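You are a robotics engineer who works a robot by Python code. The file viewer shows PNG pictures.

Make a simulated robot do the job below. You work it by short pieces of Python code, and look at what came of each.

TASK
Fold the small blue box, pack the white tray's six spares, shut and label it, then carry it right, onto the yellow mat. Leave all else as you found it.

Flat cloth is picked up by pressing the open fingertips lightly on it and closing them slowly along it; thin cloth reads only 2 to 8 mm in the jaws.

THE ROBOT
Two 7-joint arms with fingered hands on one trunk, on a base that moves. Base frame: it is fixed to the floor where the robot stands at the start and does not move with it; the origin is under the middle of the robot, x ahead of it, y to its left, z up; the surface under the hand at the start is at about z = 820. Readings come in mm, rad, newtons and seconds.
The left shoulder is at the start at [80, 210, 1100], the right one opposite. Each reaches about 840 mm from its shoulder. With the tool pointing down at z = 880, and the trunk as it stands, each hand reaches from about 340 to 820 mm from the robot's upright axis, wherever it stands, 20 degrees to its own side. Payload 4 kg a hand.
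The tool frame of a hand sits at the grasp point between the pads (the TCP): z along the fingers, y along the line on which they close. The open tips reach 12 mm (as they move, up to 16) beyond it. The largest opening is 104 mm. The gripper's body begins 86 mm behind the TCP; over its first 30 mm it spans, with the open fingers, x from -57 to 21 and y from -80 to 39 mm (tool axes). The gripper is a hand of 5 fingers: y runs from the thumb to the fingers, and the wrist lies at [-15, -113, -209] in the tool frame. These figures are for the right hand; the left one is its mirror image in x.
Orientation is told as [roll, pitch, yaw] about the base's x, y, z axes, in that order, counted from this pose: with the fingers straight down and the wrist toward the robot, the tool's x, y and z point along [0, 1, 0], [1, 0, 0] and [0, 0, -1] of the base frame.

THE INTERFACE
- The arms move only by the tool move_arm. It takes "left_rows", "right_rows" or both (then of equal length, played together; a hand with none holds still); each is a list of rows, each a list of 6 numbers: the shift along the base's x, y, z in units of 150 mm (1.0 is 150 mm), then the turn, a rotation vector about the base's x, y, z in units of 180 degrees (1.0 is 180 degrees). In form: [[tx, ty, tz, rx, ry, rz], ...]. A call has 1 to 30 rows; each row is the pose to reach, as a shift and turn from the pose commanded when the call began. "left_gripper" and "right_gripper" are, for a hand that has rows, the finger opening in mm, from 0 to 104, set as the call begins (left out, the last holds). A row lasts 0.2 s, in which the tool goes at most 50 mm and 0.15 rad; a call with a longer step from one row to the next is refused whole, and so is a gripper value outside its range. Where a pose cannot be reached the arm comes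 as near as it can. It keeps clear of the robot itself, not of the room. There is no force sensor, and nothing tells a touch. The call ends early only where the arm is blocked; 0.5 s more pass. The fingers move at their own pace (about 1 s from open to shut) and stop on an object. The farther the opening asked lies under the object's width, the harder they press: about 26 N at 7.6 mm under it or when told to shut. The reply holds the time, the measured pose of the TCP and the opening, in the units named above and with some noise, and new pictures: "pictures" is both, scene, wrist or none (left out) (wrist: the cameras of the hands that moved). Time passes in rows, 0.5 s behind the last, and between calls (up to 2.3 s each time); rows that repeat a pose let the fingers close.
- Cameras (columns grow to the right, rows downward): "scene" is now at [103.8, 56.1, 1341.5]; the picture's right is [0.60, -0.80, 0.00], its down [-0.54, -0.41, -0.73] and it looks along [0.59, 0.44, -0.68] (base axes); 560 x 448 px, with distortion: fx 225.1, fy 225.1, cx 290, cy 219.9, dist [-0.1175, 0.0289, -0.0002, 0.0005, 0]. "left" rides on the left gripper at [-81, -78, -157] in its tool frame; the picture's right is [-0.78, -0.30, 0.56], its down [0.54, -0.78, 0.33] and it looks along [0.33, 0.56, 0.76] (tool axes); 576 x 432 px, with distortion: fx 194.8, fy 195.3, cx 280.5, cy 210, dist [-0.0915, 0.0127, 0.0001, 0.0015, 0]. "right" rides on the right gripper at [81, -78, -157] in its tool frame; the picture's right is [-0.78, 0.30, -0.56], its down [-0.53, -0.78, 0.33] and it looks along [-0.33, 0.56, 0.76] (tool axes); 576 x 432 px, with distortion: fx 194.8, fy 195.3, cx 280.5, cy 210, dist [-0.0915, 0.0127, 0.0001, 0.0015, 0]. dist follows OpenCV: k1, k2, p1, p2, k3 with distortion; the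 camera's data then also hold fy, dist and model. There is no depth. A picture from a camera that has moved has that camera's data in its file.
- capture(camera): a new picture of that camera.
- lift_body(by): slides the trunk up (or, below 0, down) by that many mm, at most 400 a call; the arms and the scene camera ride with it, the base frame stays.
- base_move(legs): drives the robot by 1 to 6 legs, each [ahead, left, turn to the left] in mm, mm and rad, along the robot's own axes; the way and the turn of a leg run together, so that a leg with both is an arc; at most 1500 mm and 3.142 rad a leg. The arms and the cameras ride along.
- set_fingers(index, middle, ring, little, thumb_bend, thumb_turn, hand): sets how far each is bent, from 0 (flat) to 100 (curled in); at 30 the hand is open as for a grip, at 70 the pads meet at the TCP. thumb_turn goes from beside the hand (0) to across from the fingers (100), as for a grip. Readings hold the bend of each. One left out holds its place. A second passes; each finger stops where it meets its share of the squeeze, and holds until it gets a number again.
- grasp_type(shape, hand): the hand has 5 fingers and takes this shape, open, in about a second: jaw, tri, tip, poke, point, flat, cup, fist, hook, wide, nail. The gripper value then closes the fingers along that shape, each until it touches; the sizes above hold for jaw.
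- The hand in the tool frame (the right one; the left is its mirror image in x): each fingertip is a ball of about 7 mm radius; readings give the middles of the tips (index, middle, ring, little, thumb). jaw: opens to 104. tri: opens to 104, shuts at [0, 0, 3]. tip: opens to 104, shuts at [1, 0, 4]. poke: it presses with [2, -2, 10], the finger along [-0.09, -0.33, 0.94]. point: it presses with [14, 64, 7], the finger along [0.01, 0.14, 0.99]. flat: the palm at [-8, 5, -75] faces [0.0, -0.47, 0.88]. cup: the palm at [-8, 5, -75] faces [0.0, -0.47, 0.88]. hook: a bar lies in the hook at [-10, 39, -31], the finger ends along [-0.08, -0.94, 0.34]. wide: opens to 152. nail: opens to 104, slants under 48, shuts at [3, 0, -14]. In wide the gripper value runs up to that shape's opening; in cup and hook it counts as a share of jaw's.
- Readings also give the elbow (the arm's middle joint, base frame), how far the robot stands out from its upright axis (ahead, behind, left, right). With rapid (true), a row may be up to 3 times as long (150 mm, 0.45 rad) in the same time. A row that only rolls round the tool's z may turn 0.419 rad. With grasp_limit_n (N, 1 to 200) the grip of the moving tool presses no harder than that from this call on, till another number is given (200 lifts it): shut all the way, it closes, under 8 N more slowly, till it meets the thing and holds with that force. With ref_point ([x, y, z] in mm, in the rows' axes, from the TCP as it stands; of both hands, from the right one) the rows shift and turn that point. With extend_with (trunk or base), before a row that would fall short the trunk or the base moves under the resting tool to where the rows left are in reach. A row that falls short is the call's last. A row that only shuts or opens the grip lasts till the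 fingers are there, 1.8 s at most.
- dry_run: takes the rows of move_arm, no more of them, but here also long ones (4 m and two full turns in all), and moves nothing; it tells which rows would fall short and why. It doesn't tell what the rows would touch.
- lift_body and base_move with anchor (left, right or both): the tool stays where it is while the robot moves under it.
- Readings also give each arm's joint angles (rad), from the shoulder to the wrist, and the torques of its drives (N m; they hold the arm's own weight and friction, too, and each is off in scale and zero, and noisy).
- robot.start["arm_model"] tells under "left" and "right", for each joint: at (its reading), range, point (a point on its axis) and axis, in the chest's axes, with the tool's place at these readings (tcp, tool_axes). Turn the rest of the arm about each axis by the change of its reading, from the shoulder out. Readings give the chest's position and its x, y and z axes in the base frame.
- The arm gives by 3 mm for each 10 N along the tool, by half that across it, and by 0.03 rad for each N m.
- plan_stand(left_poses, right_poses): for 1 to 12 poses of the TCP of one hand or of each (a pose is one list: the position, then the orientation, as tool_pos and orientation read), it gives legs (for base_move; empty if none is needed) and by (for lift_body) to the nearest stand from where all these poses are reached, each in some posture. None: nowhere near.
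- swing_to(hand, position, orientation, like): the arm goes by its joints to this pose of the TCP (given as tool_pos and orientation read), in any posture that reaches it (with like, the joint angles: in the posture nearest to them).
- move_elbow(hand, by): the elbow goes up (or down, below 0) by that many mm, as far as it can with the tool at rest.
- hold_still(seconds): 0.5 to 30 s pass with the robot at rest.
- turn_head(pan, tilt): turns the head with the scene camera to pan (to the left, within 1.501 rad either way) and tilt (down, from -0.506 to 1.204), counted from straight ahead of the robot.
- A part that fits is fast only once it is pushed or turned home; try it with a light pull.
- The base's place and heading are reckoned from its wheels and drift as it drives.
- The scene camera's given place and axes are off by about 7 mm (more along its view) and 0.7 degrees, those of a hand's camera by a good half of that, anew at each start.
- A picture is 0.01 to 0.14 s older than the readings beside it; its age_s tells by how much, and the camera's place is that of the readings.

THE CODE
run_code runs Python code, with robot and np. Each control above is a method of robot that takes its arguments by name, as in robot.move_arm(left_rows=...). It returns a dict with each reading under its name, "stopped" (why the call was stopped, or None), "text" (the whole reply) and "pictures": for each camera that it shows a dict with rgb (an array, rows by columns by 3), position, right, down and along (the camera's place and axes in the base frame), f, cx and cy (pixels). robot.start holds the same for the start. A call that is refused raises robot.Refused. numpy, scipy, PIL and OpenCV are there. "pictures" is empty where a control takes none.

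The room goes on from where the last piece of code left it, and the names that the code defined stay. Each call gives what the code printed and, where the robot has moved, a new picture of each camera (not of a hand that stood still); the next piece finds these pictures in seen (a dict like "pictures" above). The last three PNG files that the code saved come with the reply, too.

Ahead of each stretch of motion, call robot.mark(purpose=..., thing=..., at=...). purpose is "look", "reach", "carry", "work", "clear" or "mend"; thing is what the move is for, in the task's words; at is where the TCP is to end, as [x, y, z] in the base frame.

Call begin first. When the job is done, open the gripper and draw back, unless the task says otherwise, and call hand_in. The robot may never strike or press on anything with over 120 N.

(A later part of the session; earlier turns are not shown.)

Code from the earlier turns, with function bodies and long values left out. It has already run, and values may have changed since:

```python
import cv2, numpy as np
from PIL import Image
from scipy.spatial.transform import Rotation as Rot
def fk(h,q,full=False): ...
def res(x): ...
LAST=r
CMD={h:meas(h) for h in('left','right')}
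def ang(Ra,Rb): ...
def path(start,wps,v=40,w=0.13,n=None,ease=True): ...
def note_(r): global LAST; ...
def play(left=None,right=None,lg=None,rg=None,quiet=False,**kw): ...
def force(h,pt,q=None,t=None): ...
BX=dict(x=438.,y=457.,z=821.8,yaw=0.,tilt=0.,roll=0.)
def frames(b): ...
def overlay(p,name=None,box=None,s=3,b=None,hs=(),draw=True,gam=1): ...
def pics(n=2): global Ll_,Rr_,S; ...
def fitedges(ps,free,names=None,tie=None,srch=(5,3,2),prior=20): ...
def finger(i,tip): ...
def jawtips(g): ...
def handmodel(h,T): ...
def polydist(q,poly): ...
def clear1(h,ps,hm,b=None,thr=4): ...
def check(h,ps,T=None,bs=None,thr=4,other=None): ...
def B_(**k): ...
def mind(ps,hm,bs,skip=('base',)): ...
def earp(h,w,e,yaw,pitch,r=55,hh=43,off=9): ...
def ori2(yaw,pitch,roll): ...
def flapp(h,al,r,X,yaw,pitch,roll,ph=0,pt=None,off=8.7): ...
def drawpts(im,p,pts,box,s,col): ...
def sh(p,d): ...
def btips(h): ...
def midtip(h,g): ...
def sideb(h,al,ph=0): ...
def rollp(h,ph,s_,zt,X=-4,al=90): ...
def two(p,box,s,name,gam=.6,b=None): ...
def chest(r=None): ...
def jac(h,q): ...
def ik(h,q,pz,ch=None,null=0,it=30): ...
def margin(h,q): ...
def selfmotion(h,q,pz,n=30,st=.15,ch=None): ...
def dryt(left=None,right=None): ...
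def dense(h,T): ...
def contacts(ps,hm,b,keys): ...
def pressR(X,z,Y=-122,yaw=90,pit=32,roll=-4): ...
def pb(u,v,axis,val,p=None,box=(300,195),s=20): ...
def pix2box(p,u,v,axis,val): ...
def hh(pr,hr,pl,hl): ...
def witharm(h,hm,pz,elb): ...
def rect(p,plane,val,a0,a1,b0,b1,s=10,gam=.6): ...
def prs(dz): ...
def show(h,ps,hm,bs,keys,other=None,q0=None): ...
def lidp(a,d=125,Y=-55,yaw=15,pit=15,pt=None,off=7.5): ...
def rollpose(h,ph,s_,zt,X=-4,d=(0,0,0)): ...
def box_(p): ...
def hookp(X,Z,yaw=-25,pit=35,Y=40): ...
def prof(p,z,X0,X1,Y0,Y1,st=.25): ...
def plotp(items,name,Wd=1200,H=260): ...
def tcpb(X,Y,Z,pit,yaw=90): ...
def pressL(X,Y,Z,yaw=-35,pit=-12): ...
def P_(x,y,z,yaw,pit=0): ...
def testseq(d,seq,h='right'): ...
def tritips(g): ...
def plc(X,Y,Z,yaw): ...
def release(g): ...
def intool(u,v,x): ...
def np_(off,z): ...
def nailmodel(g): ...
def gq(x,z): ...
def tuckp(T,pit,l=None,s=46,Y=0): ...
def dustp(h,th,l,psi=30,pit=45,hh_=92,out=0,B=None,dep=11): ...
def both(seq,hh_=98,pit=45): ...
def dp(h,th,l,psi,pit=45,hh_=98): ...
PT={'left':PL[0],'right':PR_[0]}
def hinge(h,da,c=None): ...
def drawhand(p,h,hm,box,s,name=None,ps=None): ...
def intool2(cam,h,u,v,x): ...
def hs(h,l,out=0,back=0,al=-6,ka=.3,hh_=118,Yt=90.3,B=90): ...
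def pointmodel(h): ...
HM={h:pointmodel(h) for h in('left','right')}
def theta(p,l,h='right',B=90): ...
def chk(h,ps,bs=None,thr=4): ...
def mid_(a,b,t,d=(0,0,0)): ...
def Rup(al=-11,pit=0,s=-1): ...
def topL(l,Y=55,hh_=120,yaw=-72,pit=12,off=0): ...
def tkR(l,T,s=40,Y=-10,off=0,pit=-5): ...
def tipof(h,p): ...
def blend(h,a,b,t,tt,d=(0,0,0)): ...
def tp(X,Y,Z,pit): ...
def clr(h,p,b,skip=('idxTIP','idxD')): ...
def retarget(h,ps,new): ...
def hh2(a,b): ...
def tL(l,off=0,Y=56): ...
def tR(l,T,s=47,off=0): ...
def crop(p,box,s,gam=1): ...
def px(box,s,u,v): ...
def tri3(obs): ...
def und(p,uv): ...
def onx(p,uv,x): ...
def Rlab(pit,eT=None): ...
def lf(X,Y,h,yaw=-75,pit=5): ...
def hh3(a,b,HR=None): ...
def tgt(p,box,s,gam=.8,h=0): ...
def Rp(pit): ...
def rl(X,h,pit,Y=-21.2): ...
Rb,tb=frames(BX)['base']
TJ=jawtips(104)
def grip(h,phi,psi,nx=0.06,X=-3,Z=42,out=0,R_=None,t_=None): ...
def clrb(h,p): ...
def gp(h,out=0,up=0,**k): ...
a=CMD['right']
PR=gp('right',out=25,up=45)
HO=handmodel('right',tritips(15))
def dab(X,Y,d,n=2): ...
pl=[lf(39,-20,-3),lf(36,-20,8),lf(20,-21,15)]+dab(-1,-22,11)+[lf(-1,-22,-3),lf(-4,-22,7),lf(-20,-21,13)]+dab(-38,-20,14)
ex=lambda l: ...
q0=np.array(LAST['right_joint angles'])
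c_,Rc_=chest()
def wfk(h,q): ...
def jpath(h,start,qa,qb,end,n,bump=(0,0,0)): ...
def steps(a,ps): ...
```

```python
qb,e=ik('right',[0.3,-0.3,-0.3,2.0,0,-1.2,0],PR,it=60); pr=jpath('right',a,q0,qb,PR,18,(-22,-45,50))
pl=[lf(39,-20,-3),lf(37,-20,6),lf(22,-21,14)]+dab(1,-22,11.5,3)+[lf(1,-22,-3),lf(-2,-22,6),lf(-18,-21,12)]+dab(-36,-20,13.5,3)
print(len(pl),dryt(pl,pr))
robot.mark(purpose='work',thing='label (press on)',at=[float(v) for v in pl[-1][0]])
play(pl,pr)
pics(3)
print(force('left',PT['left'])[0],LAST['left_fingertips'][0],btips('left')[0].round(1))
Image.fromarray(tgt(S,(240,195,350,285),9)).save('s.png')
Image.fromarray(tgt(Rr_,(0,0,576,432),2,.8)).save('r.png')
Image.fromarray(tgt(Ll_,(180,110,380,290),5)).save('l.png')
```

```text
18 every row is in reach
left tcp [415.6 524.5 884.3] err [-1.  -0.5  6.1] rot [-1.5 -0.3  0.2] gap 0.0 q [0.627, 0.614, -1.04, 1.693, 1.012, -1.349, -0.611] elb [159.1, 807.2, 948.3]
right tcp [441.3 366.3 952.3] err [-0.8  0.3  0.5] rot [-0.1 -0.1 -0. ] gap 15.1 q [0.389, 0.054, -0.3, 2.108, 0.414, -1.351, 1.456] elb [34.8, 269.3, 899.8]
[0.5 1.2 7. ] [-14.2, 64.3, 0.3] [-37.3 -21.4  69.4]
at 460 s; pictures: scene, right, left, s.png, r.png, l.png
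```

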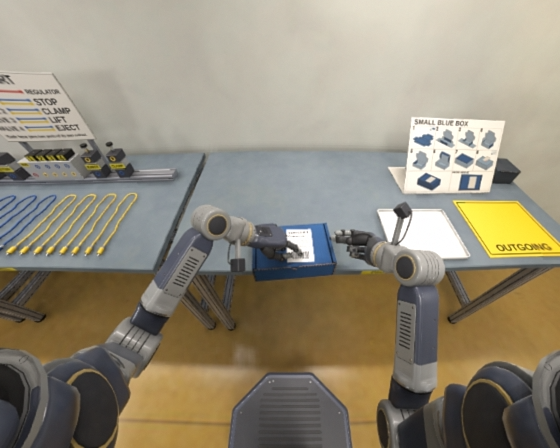

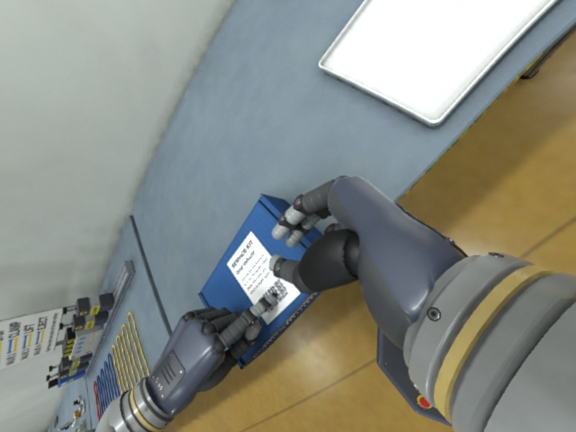

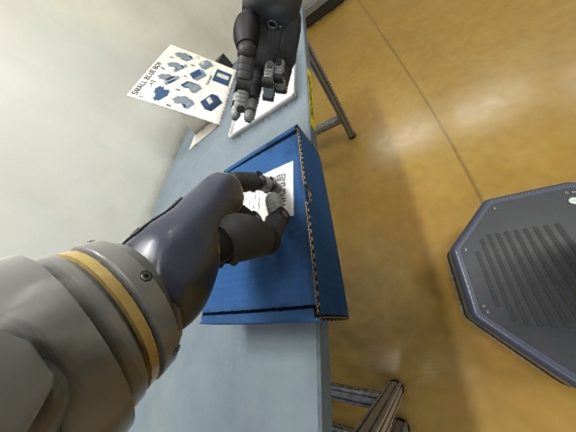

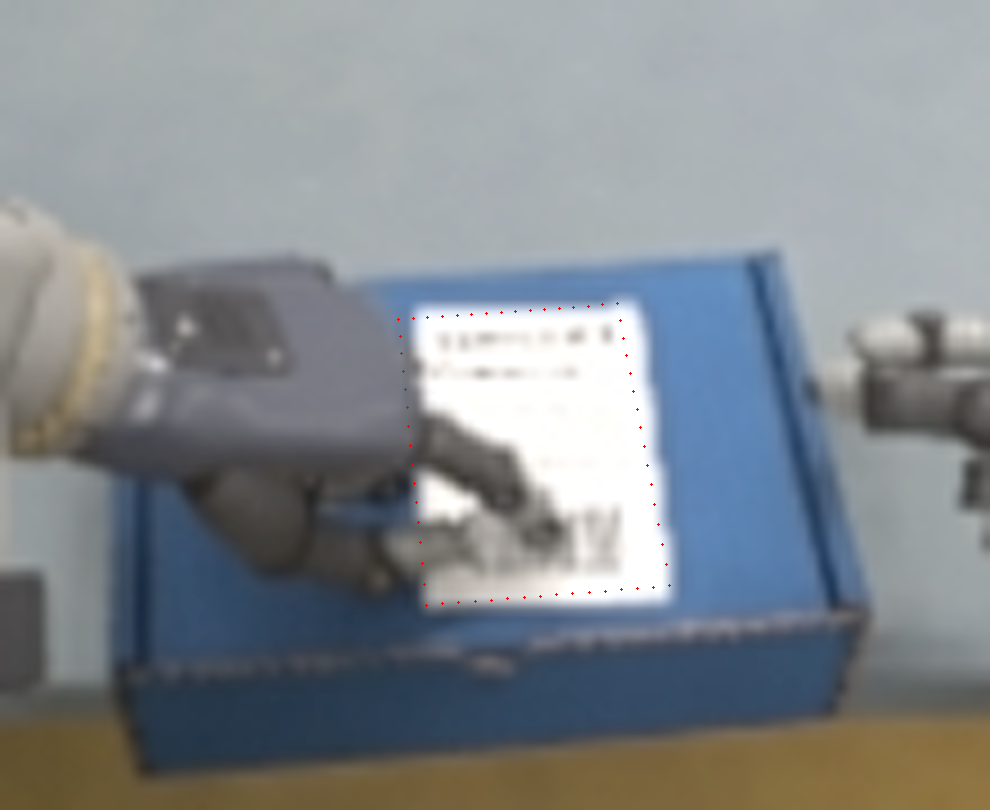

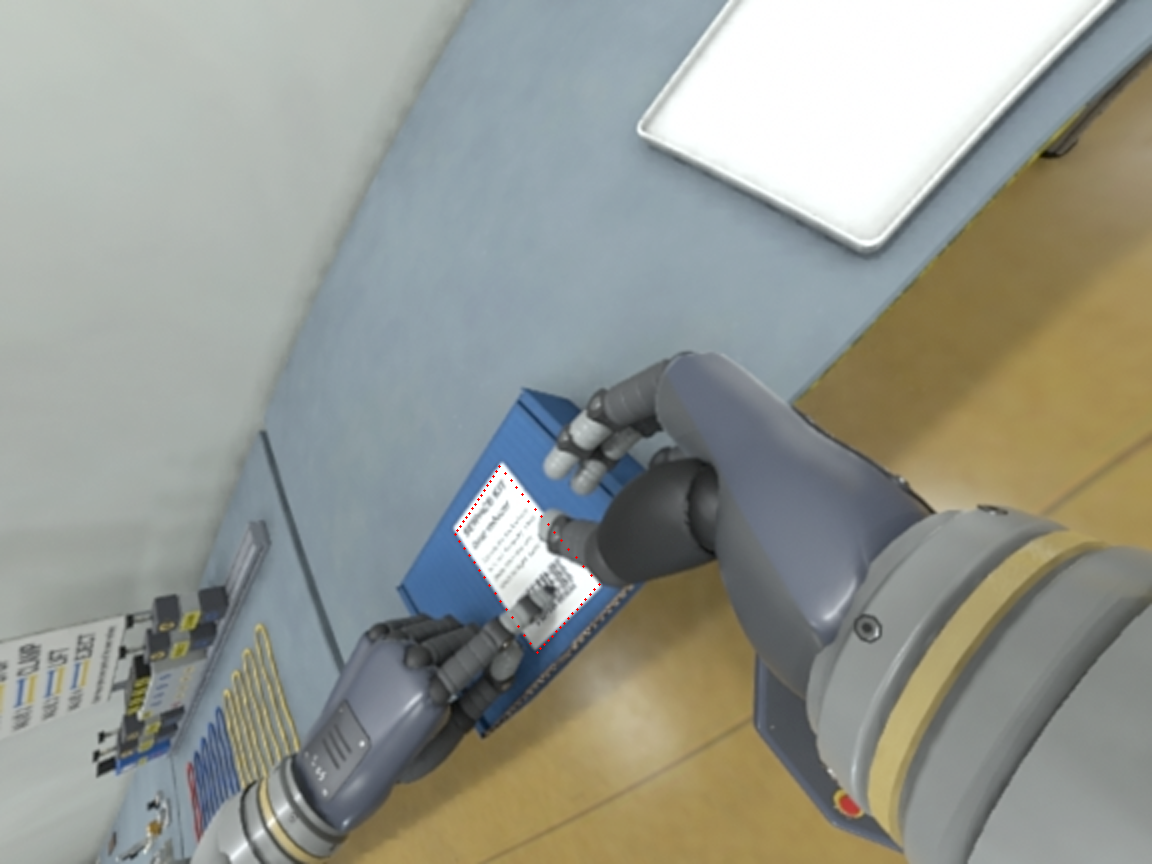

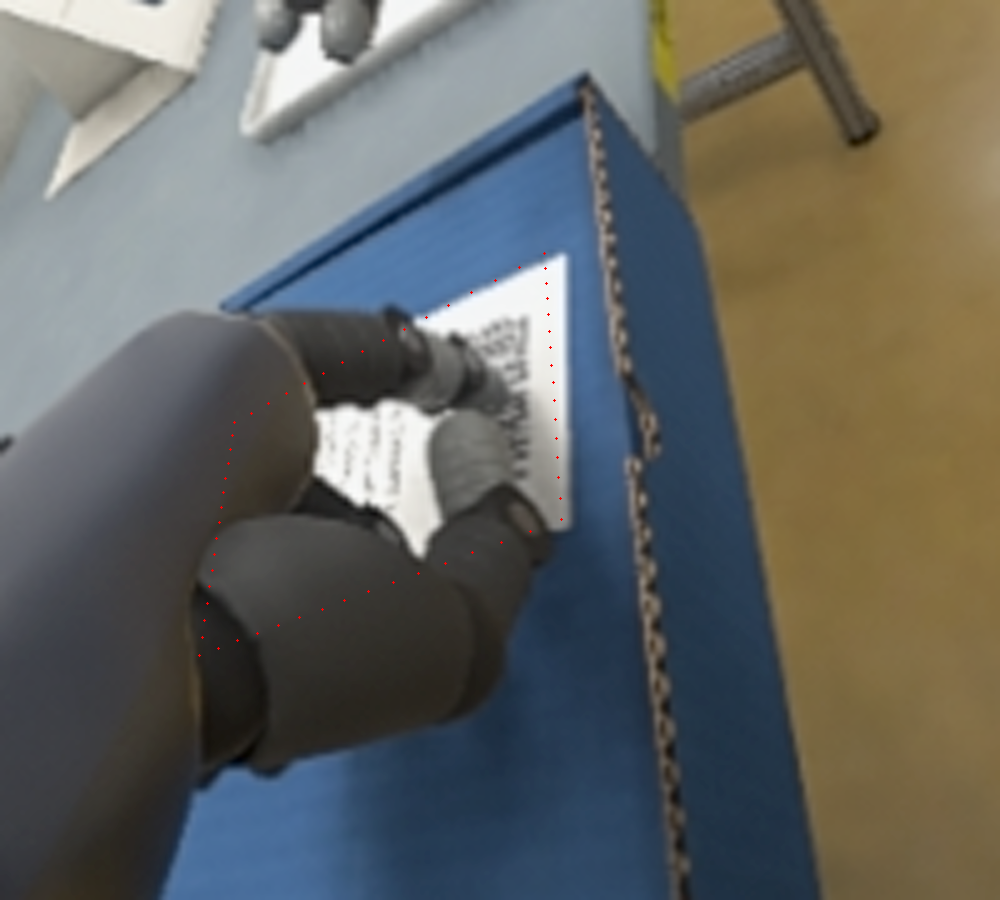

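```python
def sm(X,Y,d=5): return lf(X,Y,-2.3-(38-X)*.0507-d)
wp=[(-44,-30),(-46,-42),(-36,-47),(-20,-48),(0,-49),(20,-50),(38,-50),(45,-40),(46,-22),(46,-5),(38,2),(20,3),(0,4),(-20,5),(-36,6),(-45,6)]
ps=[sm(*w) for w in wp]
PL=gp('left',out=25,up=45)
up=[lf(-47,10,2),lf(-45,22,20)]
p2=path(up[-1],[mid_(up[-1],PL,.5,(0,10,22)),PL],v=35,w=.13)
pl=ps+up+p2
print(len(pl),steps(CMD['left'],pl),dryt(pl[:30]))
print([clear1('left',p,HM['left'],None,10) for p in up+p2])
print([hh3(x,CMD['right'],HO) for x in pl])
q=np.array(LAST['left_joint angles'])
for p in pl: q,e=ik('left',q,p)
print(q.round(2),margin('left',q).round(2))
print(dryt(pl[::2]+[pl[-1],gp('left',out=-6)]))
```

```text
42 (0.125, 22) every row is in reach
[{'lid': ('idxTIP', 3.6)}, {}, {}, {}, {}, {}, {}, {}, {}, {}, {}, {}, {}, {}, {}, {}, {}, {}, {}, {}, {}, {}, {}, {}, {}, {}]
[76.0, 65.0, 60.0, 61.0, 66.0, 76.0, 84.0, 96.0, 111.0, 125.0, 126.0, 118.0, 112.0, 109.0, 109.0, 110.0, 109.0, 115.0, 118.0, 121.0, 124.0, 128.0, 134.0, 140.0, 148.0, 156.0, 165.0, 174.0, 183.0, 191.0, 199.0, 207.0, 214.0, 221.0, 225.0, 227.0, 229.0, 231.0, 232.0, 232.0, 230.0, 229.0]
[ 0.88 -0.13 -0.95  2.21  0.08 -1.26  1.66] [0.99 1.02 1.62 0.35 2.78 0.74 1.35]
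every row is in reach
at 460 s; pictures: scene
```

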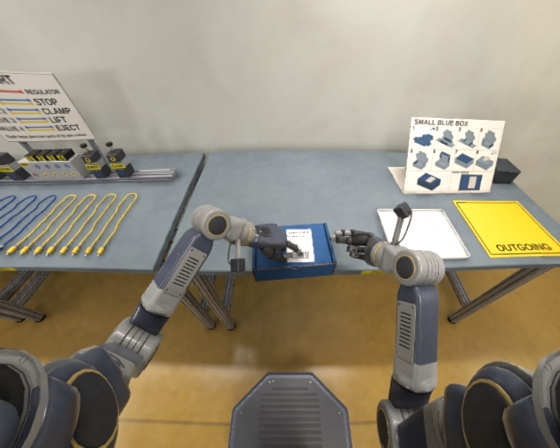

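```python
robot.mark(purpose='work',thing='label (smooth on)',at=[float(v) for v in ps[9][0]])
play(left=ps[:10])
pics(2)
print(force('left',PT['left'])[0],LAST['left_fingertips'][0],btips('left')[0].round(1))
Image.fromarray(tgt(S,(240,195,350,285),9)).save('s.png')
Image.fromarray(tgt(Rr_,(180,180,350,380),5,.8)).save('r.png')
Image.fromarray(tgt(Ll_,(240,110,400,270),6)).save('l.png')
```

```text
left tcp [494.7 547.4 888.9] err [-2.  -0.7  4.1] rot [-0.9 -0.3  0. ] gap 0.0 q [0.496, 0.813, -0.927, 1.363, 1.159, -1.306, -0.754] elb [209.2, 810.5, 984.3]
[ 1.9 -3.6  1.6] [-11.9, 64.0, -0.7] [45.6 -5.7 74.3]
at 463 s; pictures: scene, left, s.png, r.png, l.png
```

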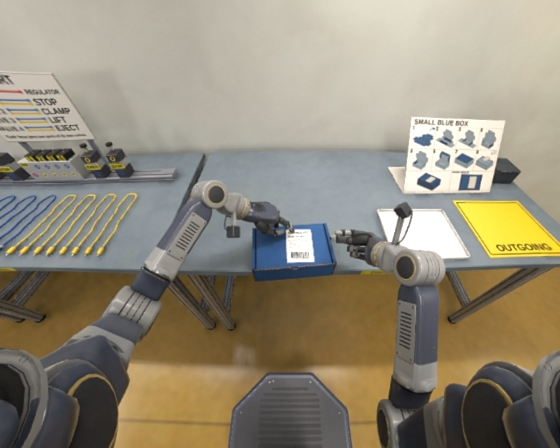

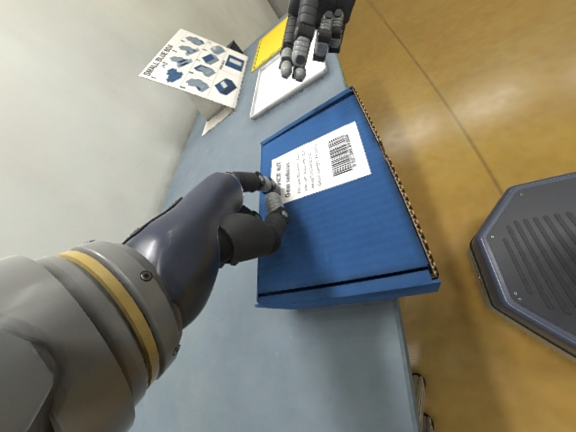

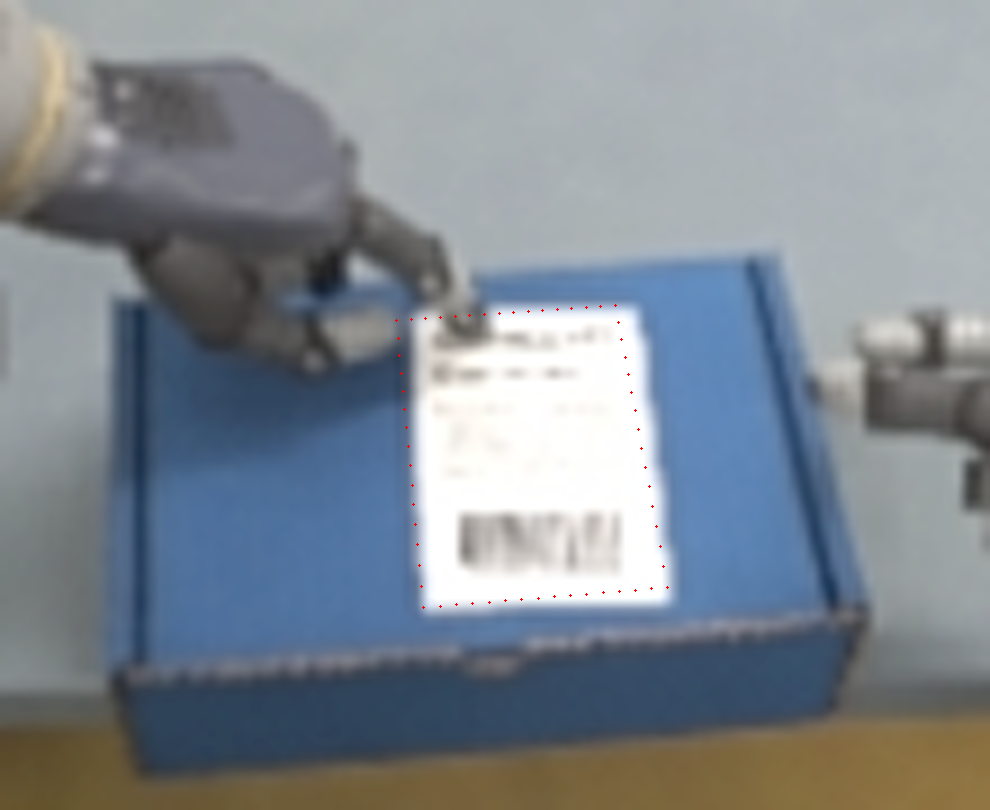

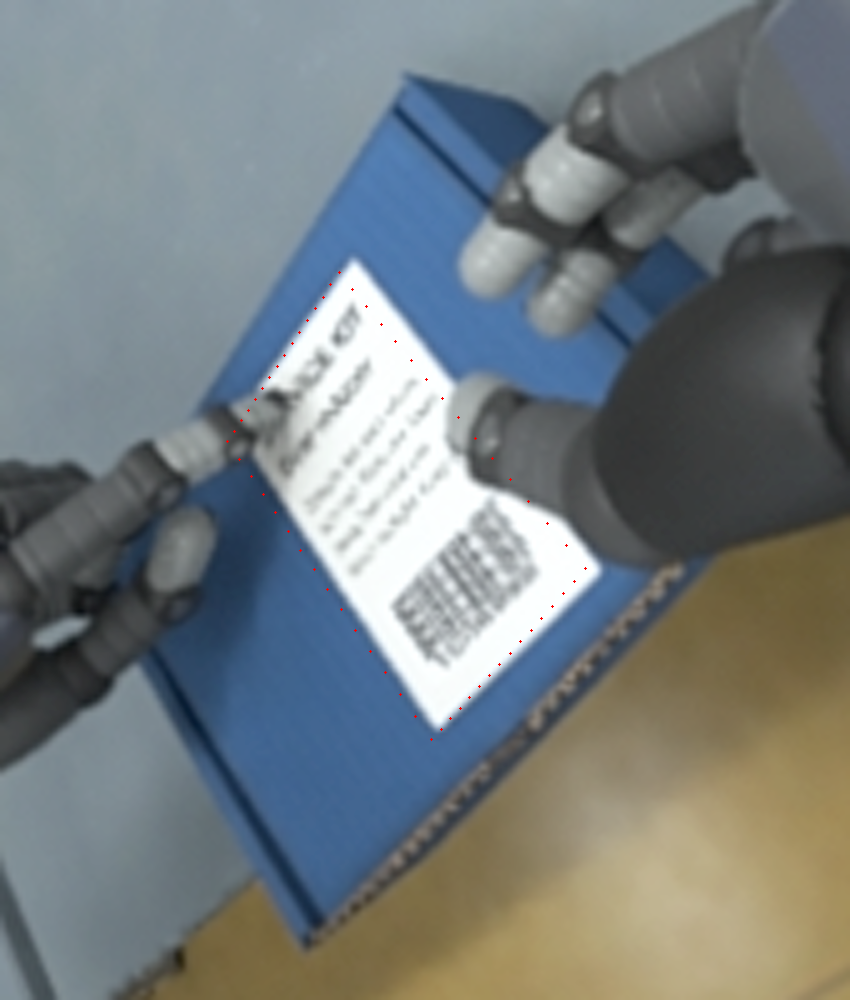

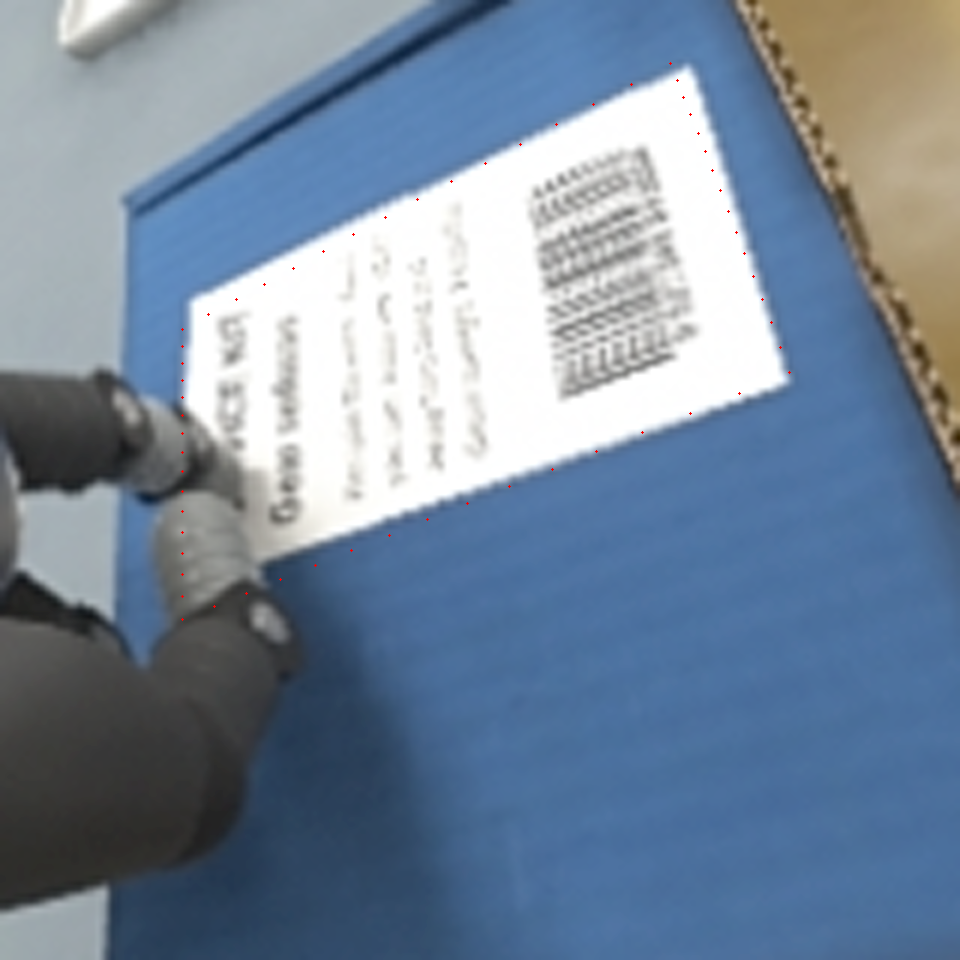

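```python
rest=[sm(*w,d=6) for w in wp[10:]]
robot.mark(purpose='work',thing='label (smooth on)',at=[float(v) for v in rest[-1][0]])
play(left=rest+up[:1],quiet=True)
p2=path(up[0],[up[1],mid_(up[-1],PL,.5,(0,10,22)),PL],v=35,w=.135)
print(len(p2),dryt(p2))
robot.mark(purpose='reach',thing='blue box (left side)',at=[float(v) for v in gp('left')[0]])
play(left=p2)
pics(3)
BXC=dict(BX); fitedges([S,Rr_,Ll_],['x','y','yaw','lid'],names=['F','lid','oL','oR'],srch=(2,1.5)); Rb,tb=frames(BX)['base']
Image.fromarray(tgt(S,(220,185,370,295),7)).save('s.png')
Image.fromarray(rect(Rr_,'z',65,-90,90,-130,130,4,.9)).save('a.png')
Image.fromarray(tgt(Ll_,(180,130,450,400),4)).save('l.png')
```

```text
23 every row is in reach
left tcp [416.6 597.2 953.8] err [-2.2 -0.3  2. ] rot [0.1 0.  0.2] gap 95.8 q [0.833, -0.136, -0.908, 2.225, 0.07, -1.267, 1.665] elb [-12.2, 663.5, 901.7]
{'x': 460.8, 'y': 484.1, 'yaw': 5.8, 'lid': 91.0} med 0.31 803
at 470 s; pictures: scene, left, s.png, a.png, l.png
```

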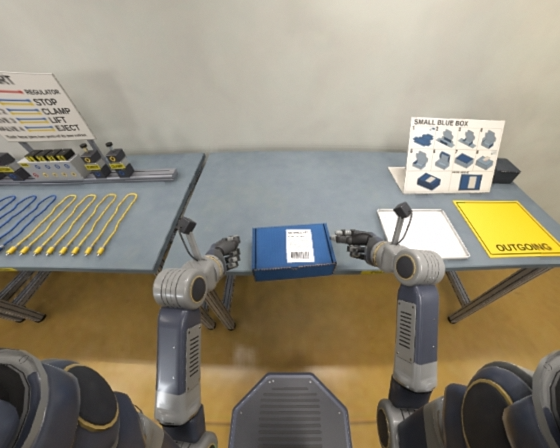

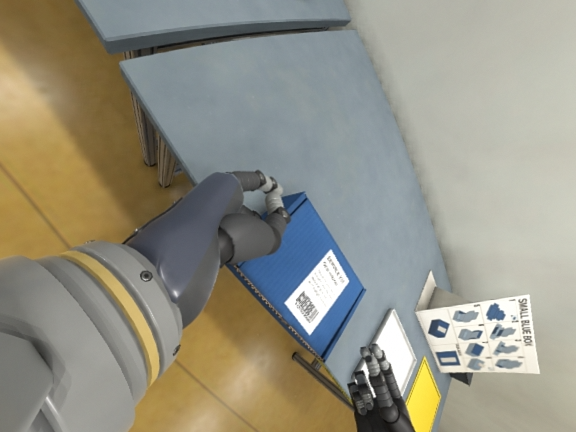

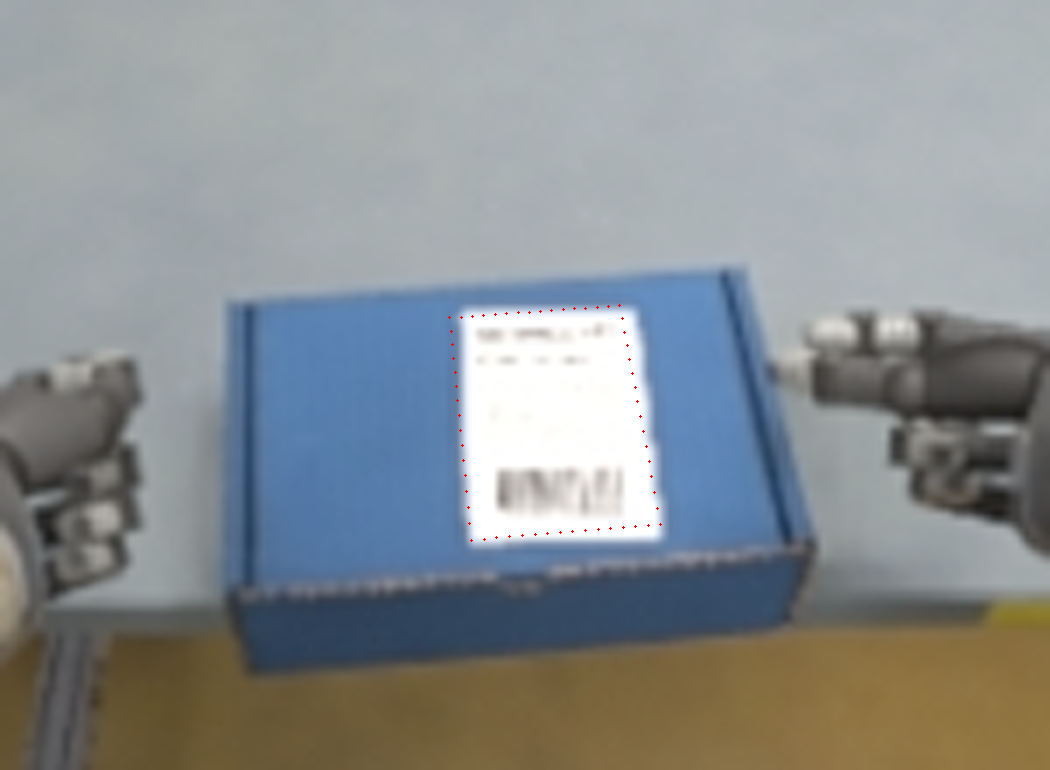

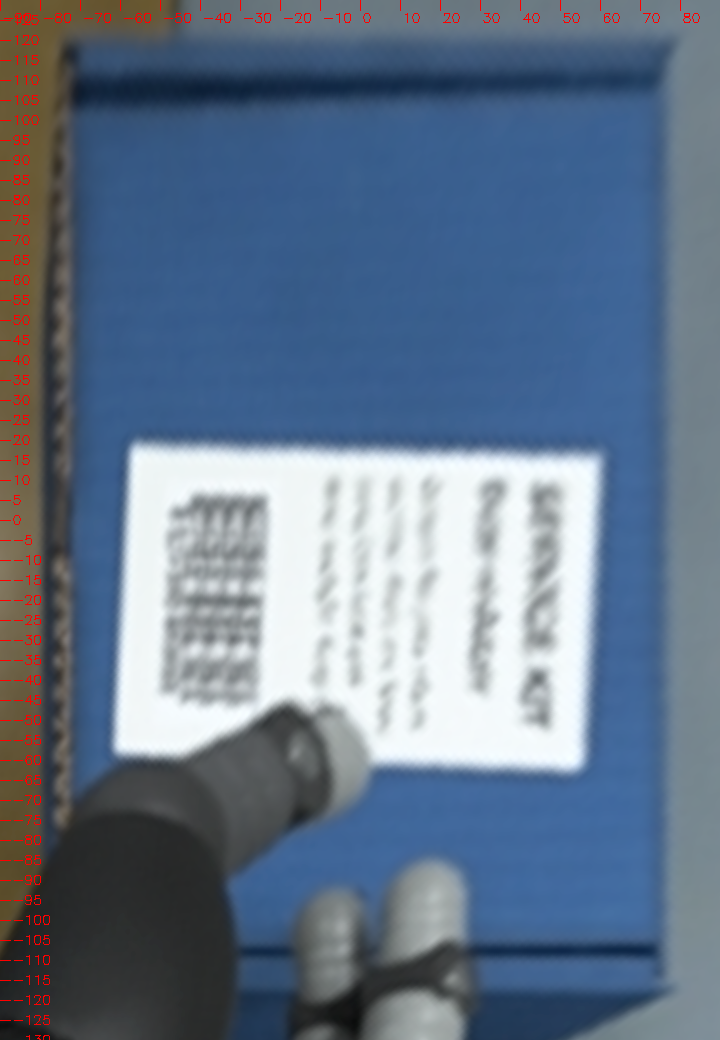

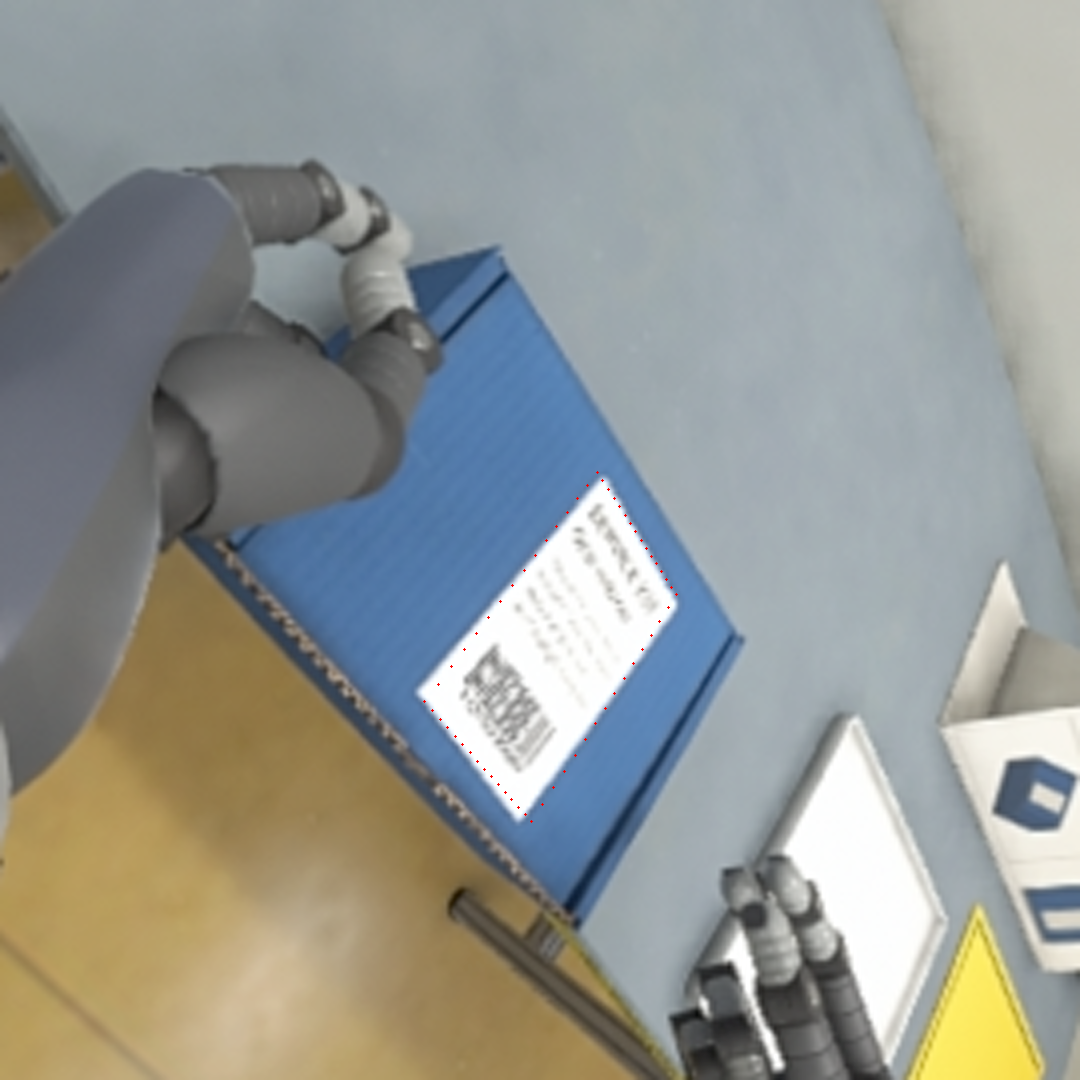

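```python
BX.update(lid=92)
robot.mark(purpose='reach',thing='blue box',at=[float(v) for v in gp('right')[0]])
note_(robot.grasp_type(shape='jaw',hand='left')); note_(robot.grasp_type(shape='jaw',hand='right'))
print(LAST['left_fingertips'],LAST['right_fingertips'])
FT={'right':TJ[1],'left':TJ[1]*[-1,1,1]}
def fY(): return {h:(force(h,FT[h])[0]@Rb).round(1) for h in('left','right')}
print(fY())
seq=[(23,34),(20,20),(16,8),(10,1),(5,0),(1,0),(-3,0),(-6,0),(-8,0)]
pl=[gp('left',o,u) for o,u in seq]; pr=[gp('right',o,u) for o,u in seq]
print(dryt(pl,pr),[clrb('right',p)[1] for p in pr[:5]])
play(pl,pr,lg=104,rg=104,grasp_limit_n=200)
print(fY()); print(btips('left').round(1),btips('right').round(1)); print(LAST['left_fingertips'],LAST['right_fingertips'])
pics(2)
overlay(S,'s.png',(220,185,370,295),7,hs=('left','right'))
overlay(Rr_,'r.png',(160,130,420,400),4,draw=False)
overlay(Ll_,'l.png',(160,130,420,400),4,draw=False)
```

```text
[[-6.4, 58.2, 2.8], [11.2, 58.7, 4.0], [27.4, 59.4, -0.3], [42.0, 53.4, -18.3], [-0.3, -58.8, 2.5]] [[6.2, 57.7, 3.3], [-10.7, 56.4, 4.9], [-26.8, 50.7, 1.9], [-43.5, 47.4, -14.3], [-0.2, -59.1, 2.3]]
{'left': array([ 2.4, -1.8,  0.3]), 'right': array([ 3.4,  1.9, -0.7])}
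every row is in reach [('litTIP', 38), ('litTIP', 35), ('idxM', 31), ('idxM', 25), ('idxM', 20)]
left tcp [422.6 566.6 909.8] err [-0.1  2.6  3. ] rot [0.8 0.1 0.7] gap 103.6 q [0.853, -0.286, -0.976, 2.107, -0.061, -1.063, 1.634] elb [-42.5, 633.9, 909.6]
right tcp [439.4 394.1 906.9] err [-0.3 -4.   0.1] rot [-0.7 -0.2 -0.8] gap 103.7 q [0.328, -0.065, -0.354, 2.035, 0.304, -1.145, 1.473] elb [2.0, 279.8, 900.2]
{'left': array([1.9, 3.2, 0.9]), 'right': array([ 3.7, -4.2, -0.7])}
[[  7.  120.9  58.3]
 [ -2.5 121.3  44. ]
 [-15.8 121.2  33.9]
 [-38.1 130.   33.6]
 [-60.   47.2 120.1]] [[   7.1 -123.5   55.6]
 [  -2.5 -122.3   41.6]
 [ -15.5 -123.    30.6]
 [ -38.  -130.7   29.6]
 [ -62.4  -48.   118.1]]
[[-5.5, 58.3, 2.8], [11.4, 61.4, 2.9], [27.7, 59.8, -0.1], [42.0, 53.4, -18.3], [-0.3, -58.8, 2.5]] [[6.4, 59.5, 2.2], [-10.5, 61.4, 3.3], [-27.2, 61.0, 0.2], [-42.3, 54.1, -17.0], [-0.1, -60.4, 1.8]]
at 474 s; pictures: scene, right, left, s.png, r.png, l.png
```

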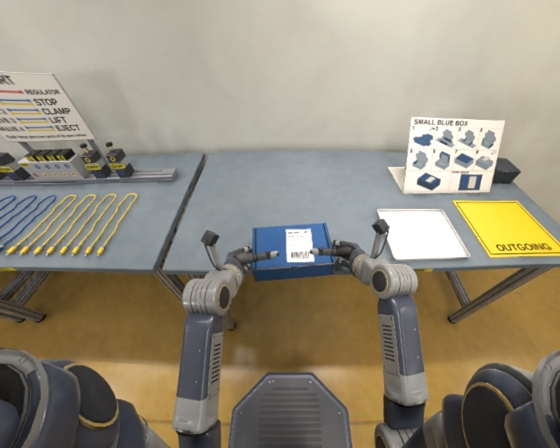

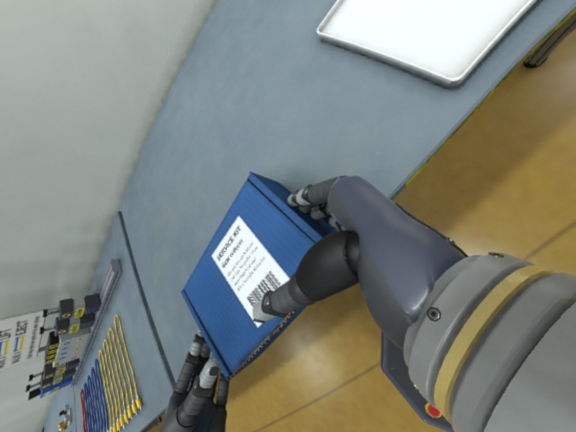

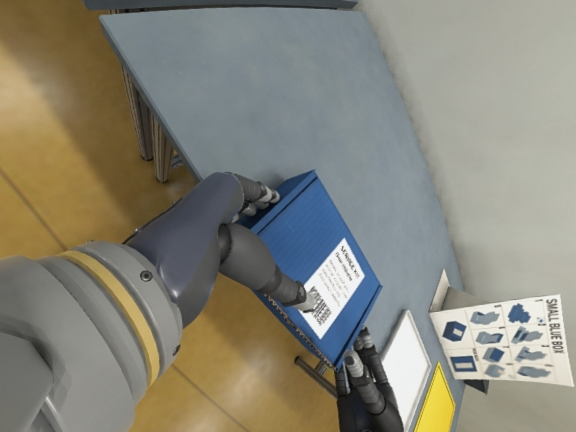

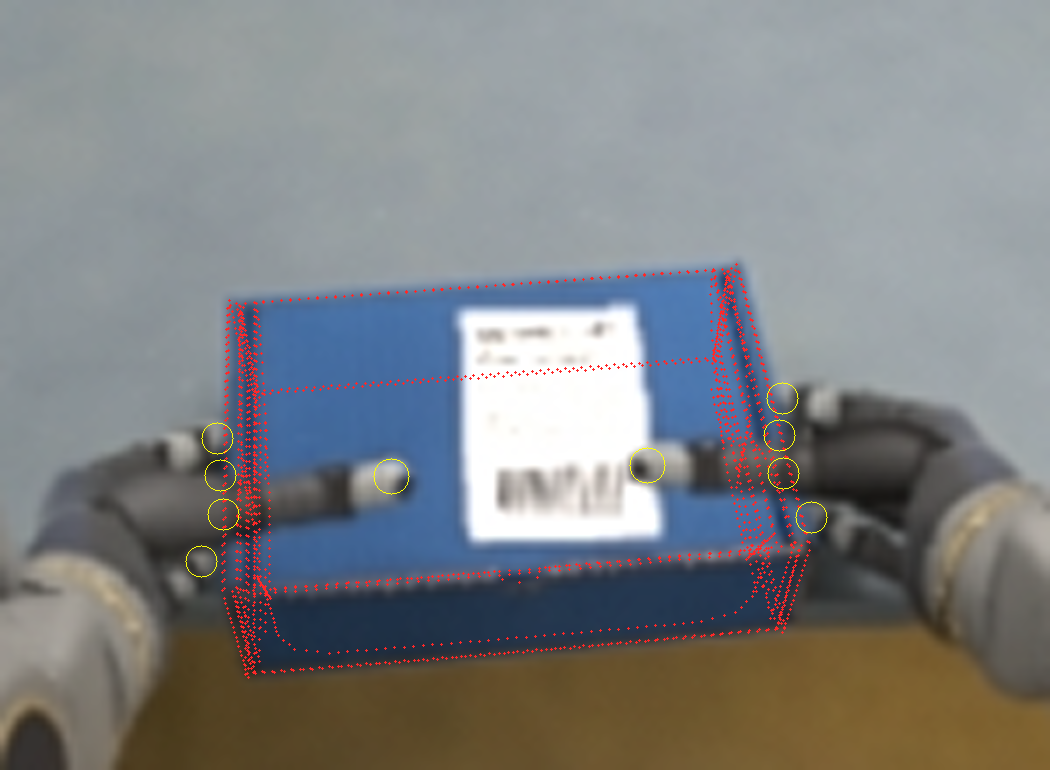

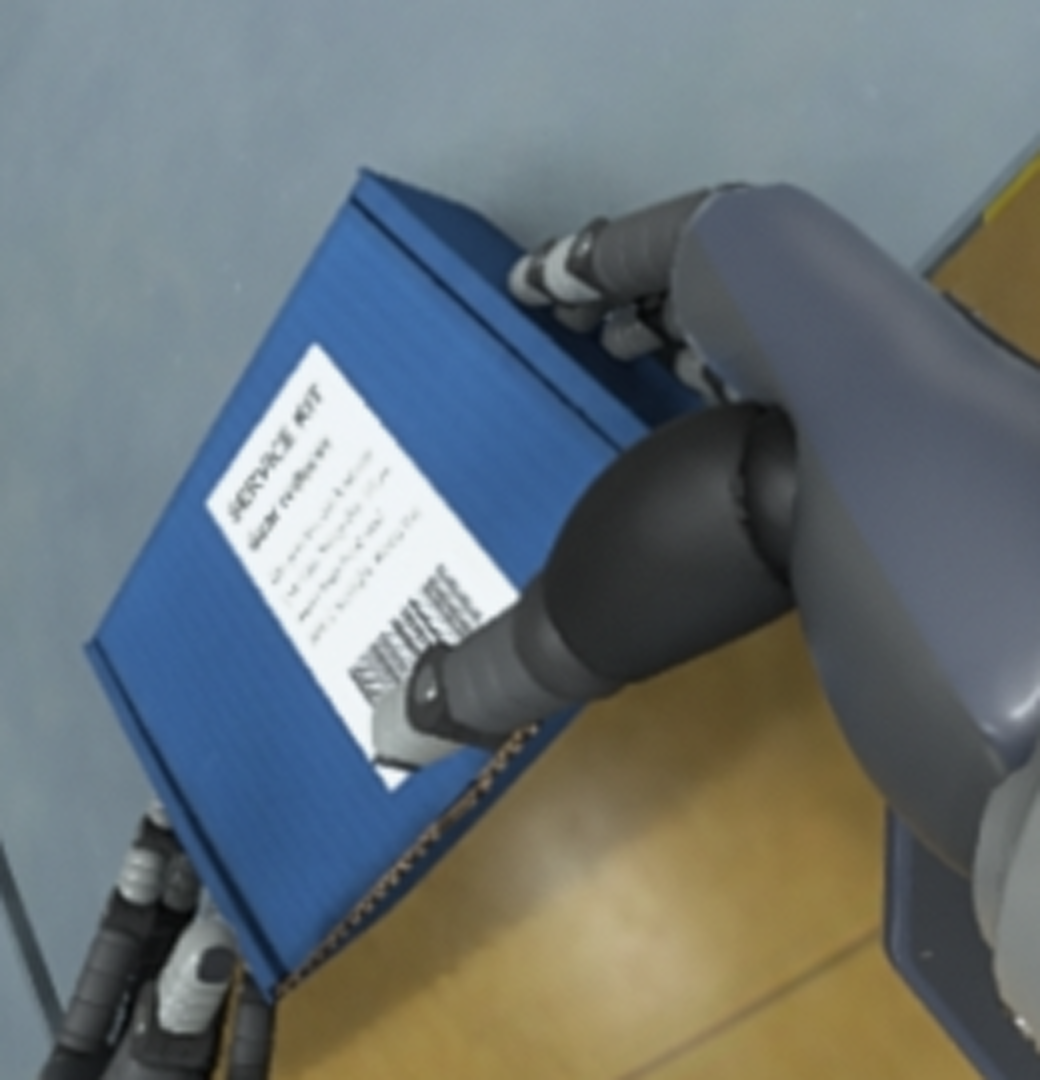

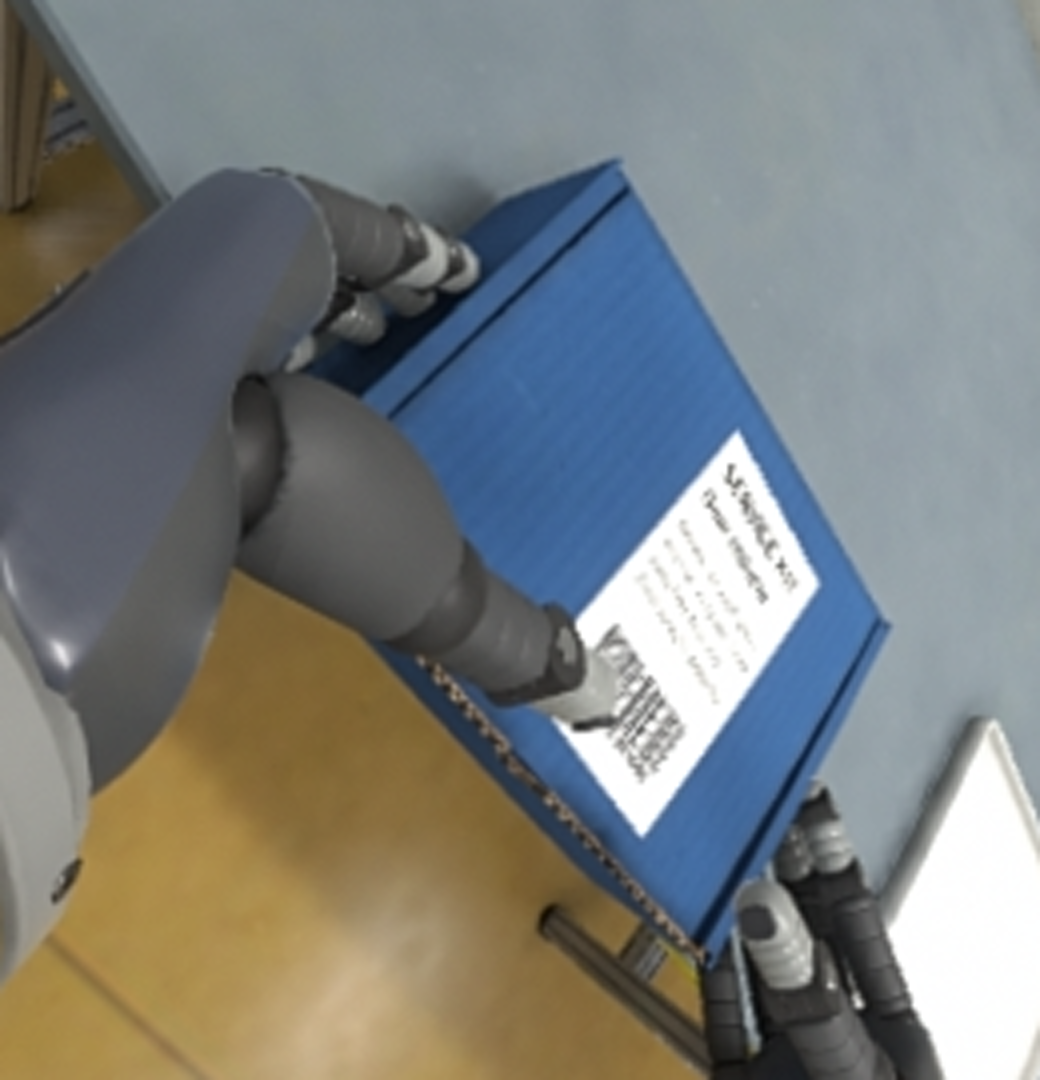

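```python
def cp(h,d,dyaw=0,out=-14.5): return grip(h,42,52,nx=.09,out=out,R_=Rot.from_euler('z',dyaw,degrees=True).as_matrix()@Rb,t_=tb+np.array(d,float))
seq=[((0,0,0),0,-11.5),((0,0,0),0,-14.5),((0,0,2),0,-14.5),((1,0,7),0,-14.5),((4,0,14),-.5,-14.5),((8,0,21),-1,-14.5)]
pl=[cp('left',*s_) for s_ in seq]; pr=[cp('right',*s_) for s_ in seq]
print(dryt(pl,pr))
robot.mark(purpose='carry',thing='blue box',at=[float(v) for v in pr[-1][0]])
play(pl,pr)
print(fY()); print(btips('left').round(1),btips('right').round(1)); print(LAST['left_fingertips'],LAST['right_fingertips'])
pics(2)
BXD=dict(BX); BX.update(x=BX['x']+8,z=821.9+20,yaw=BX['yaw']-1)
fitedges([S,Rr_,Ll_],['x','y','z','yaw','tilt','roll'],names=['F','lid','oL','oR'],srch=(3,2,1.5))
overlay(S,'s.png',(220,185,370,295),7,hs=('left','right'))
overlay(Rr_,'r.png',(160,130,420,400),4)
overlay(Ll_,'l.png',(160,130,420,400),4)
```

```text
every row is in reach
left tcp [433.  568.8 926.9] err [ 0.3 10.7 -0.9] rot [1.3 0.1 1.5] gap 101.5 q [0.892, -0.148, -1.091, 2.119, -0.07, -1.164, 1.759] elb [-12.2, 664.7, 905.0]
right tcp [446.3 397.4 925.5] err [ 0.7 -7.6 -2.3] rot [-1.5  0.4 -1.3] gap 103.3 q [0.302, 0.0, -0.379, 2.065, 0.237, -1.218, 1.578] elb [20.0, 274.7, 900.0]
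{'left': array([ 4.2, 12.1, -2.1]), 'right': array([  3.9, -12.5,  -3.6])}
[[ 17.8 122.2  75.8]
 [  8.3 122.7  61.5]
 [ -5.  122.8  51.4]
 [-26.2 132.4  49.1]
 [-49.6  48.1 136.8]] [[  12.8 -121.3   75.4]
 [   2.8 -121.8   60.5]
 [ -10.4 -120.9   49.3]
 [ -32.6 -128.6   48.9]
 [ -53.7  -44.1  136.4]]
[[-5.5, 58.3, 2.8], [11.4, 61.4, 2.9], [27.7, 59.8, -0.1], [42.7, 55.6, -17.5], [-0.3, -58.8, 2.5]] [[6.9, 58.1, 2.4], [-10.7, 61.6, 2.5], [-27.9, 60.4, 0.4], [-42.3, 54.1, -17.0], [-0.1, -60.4, 1.8]]
{'x': 468.3, 'y': 483.5, 'z': 842.5, 'yaw': 5.3, 'tilt': 0.1, 'roll': -0.0} med 0.3 802
at 476 s; pictures: scene, right, left, s.png, r.png, l.png
```

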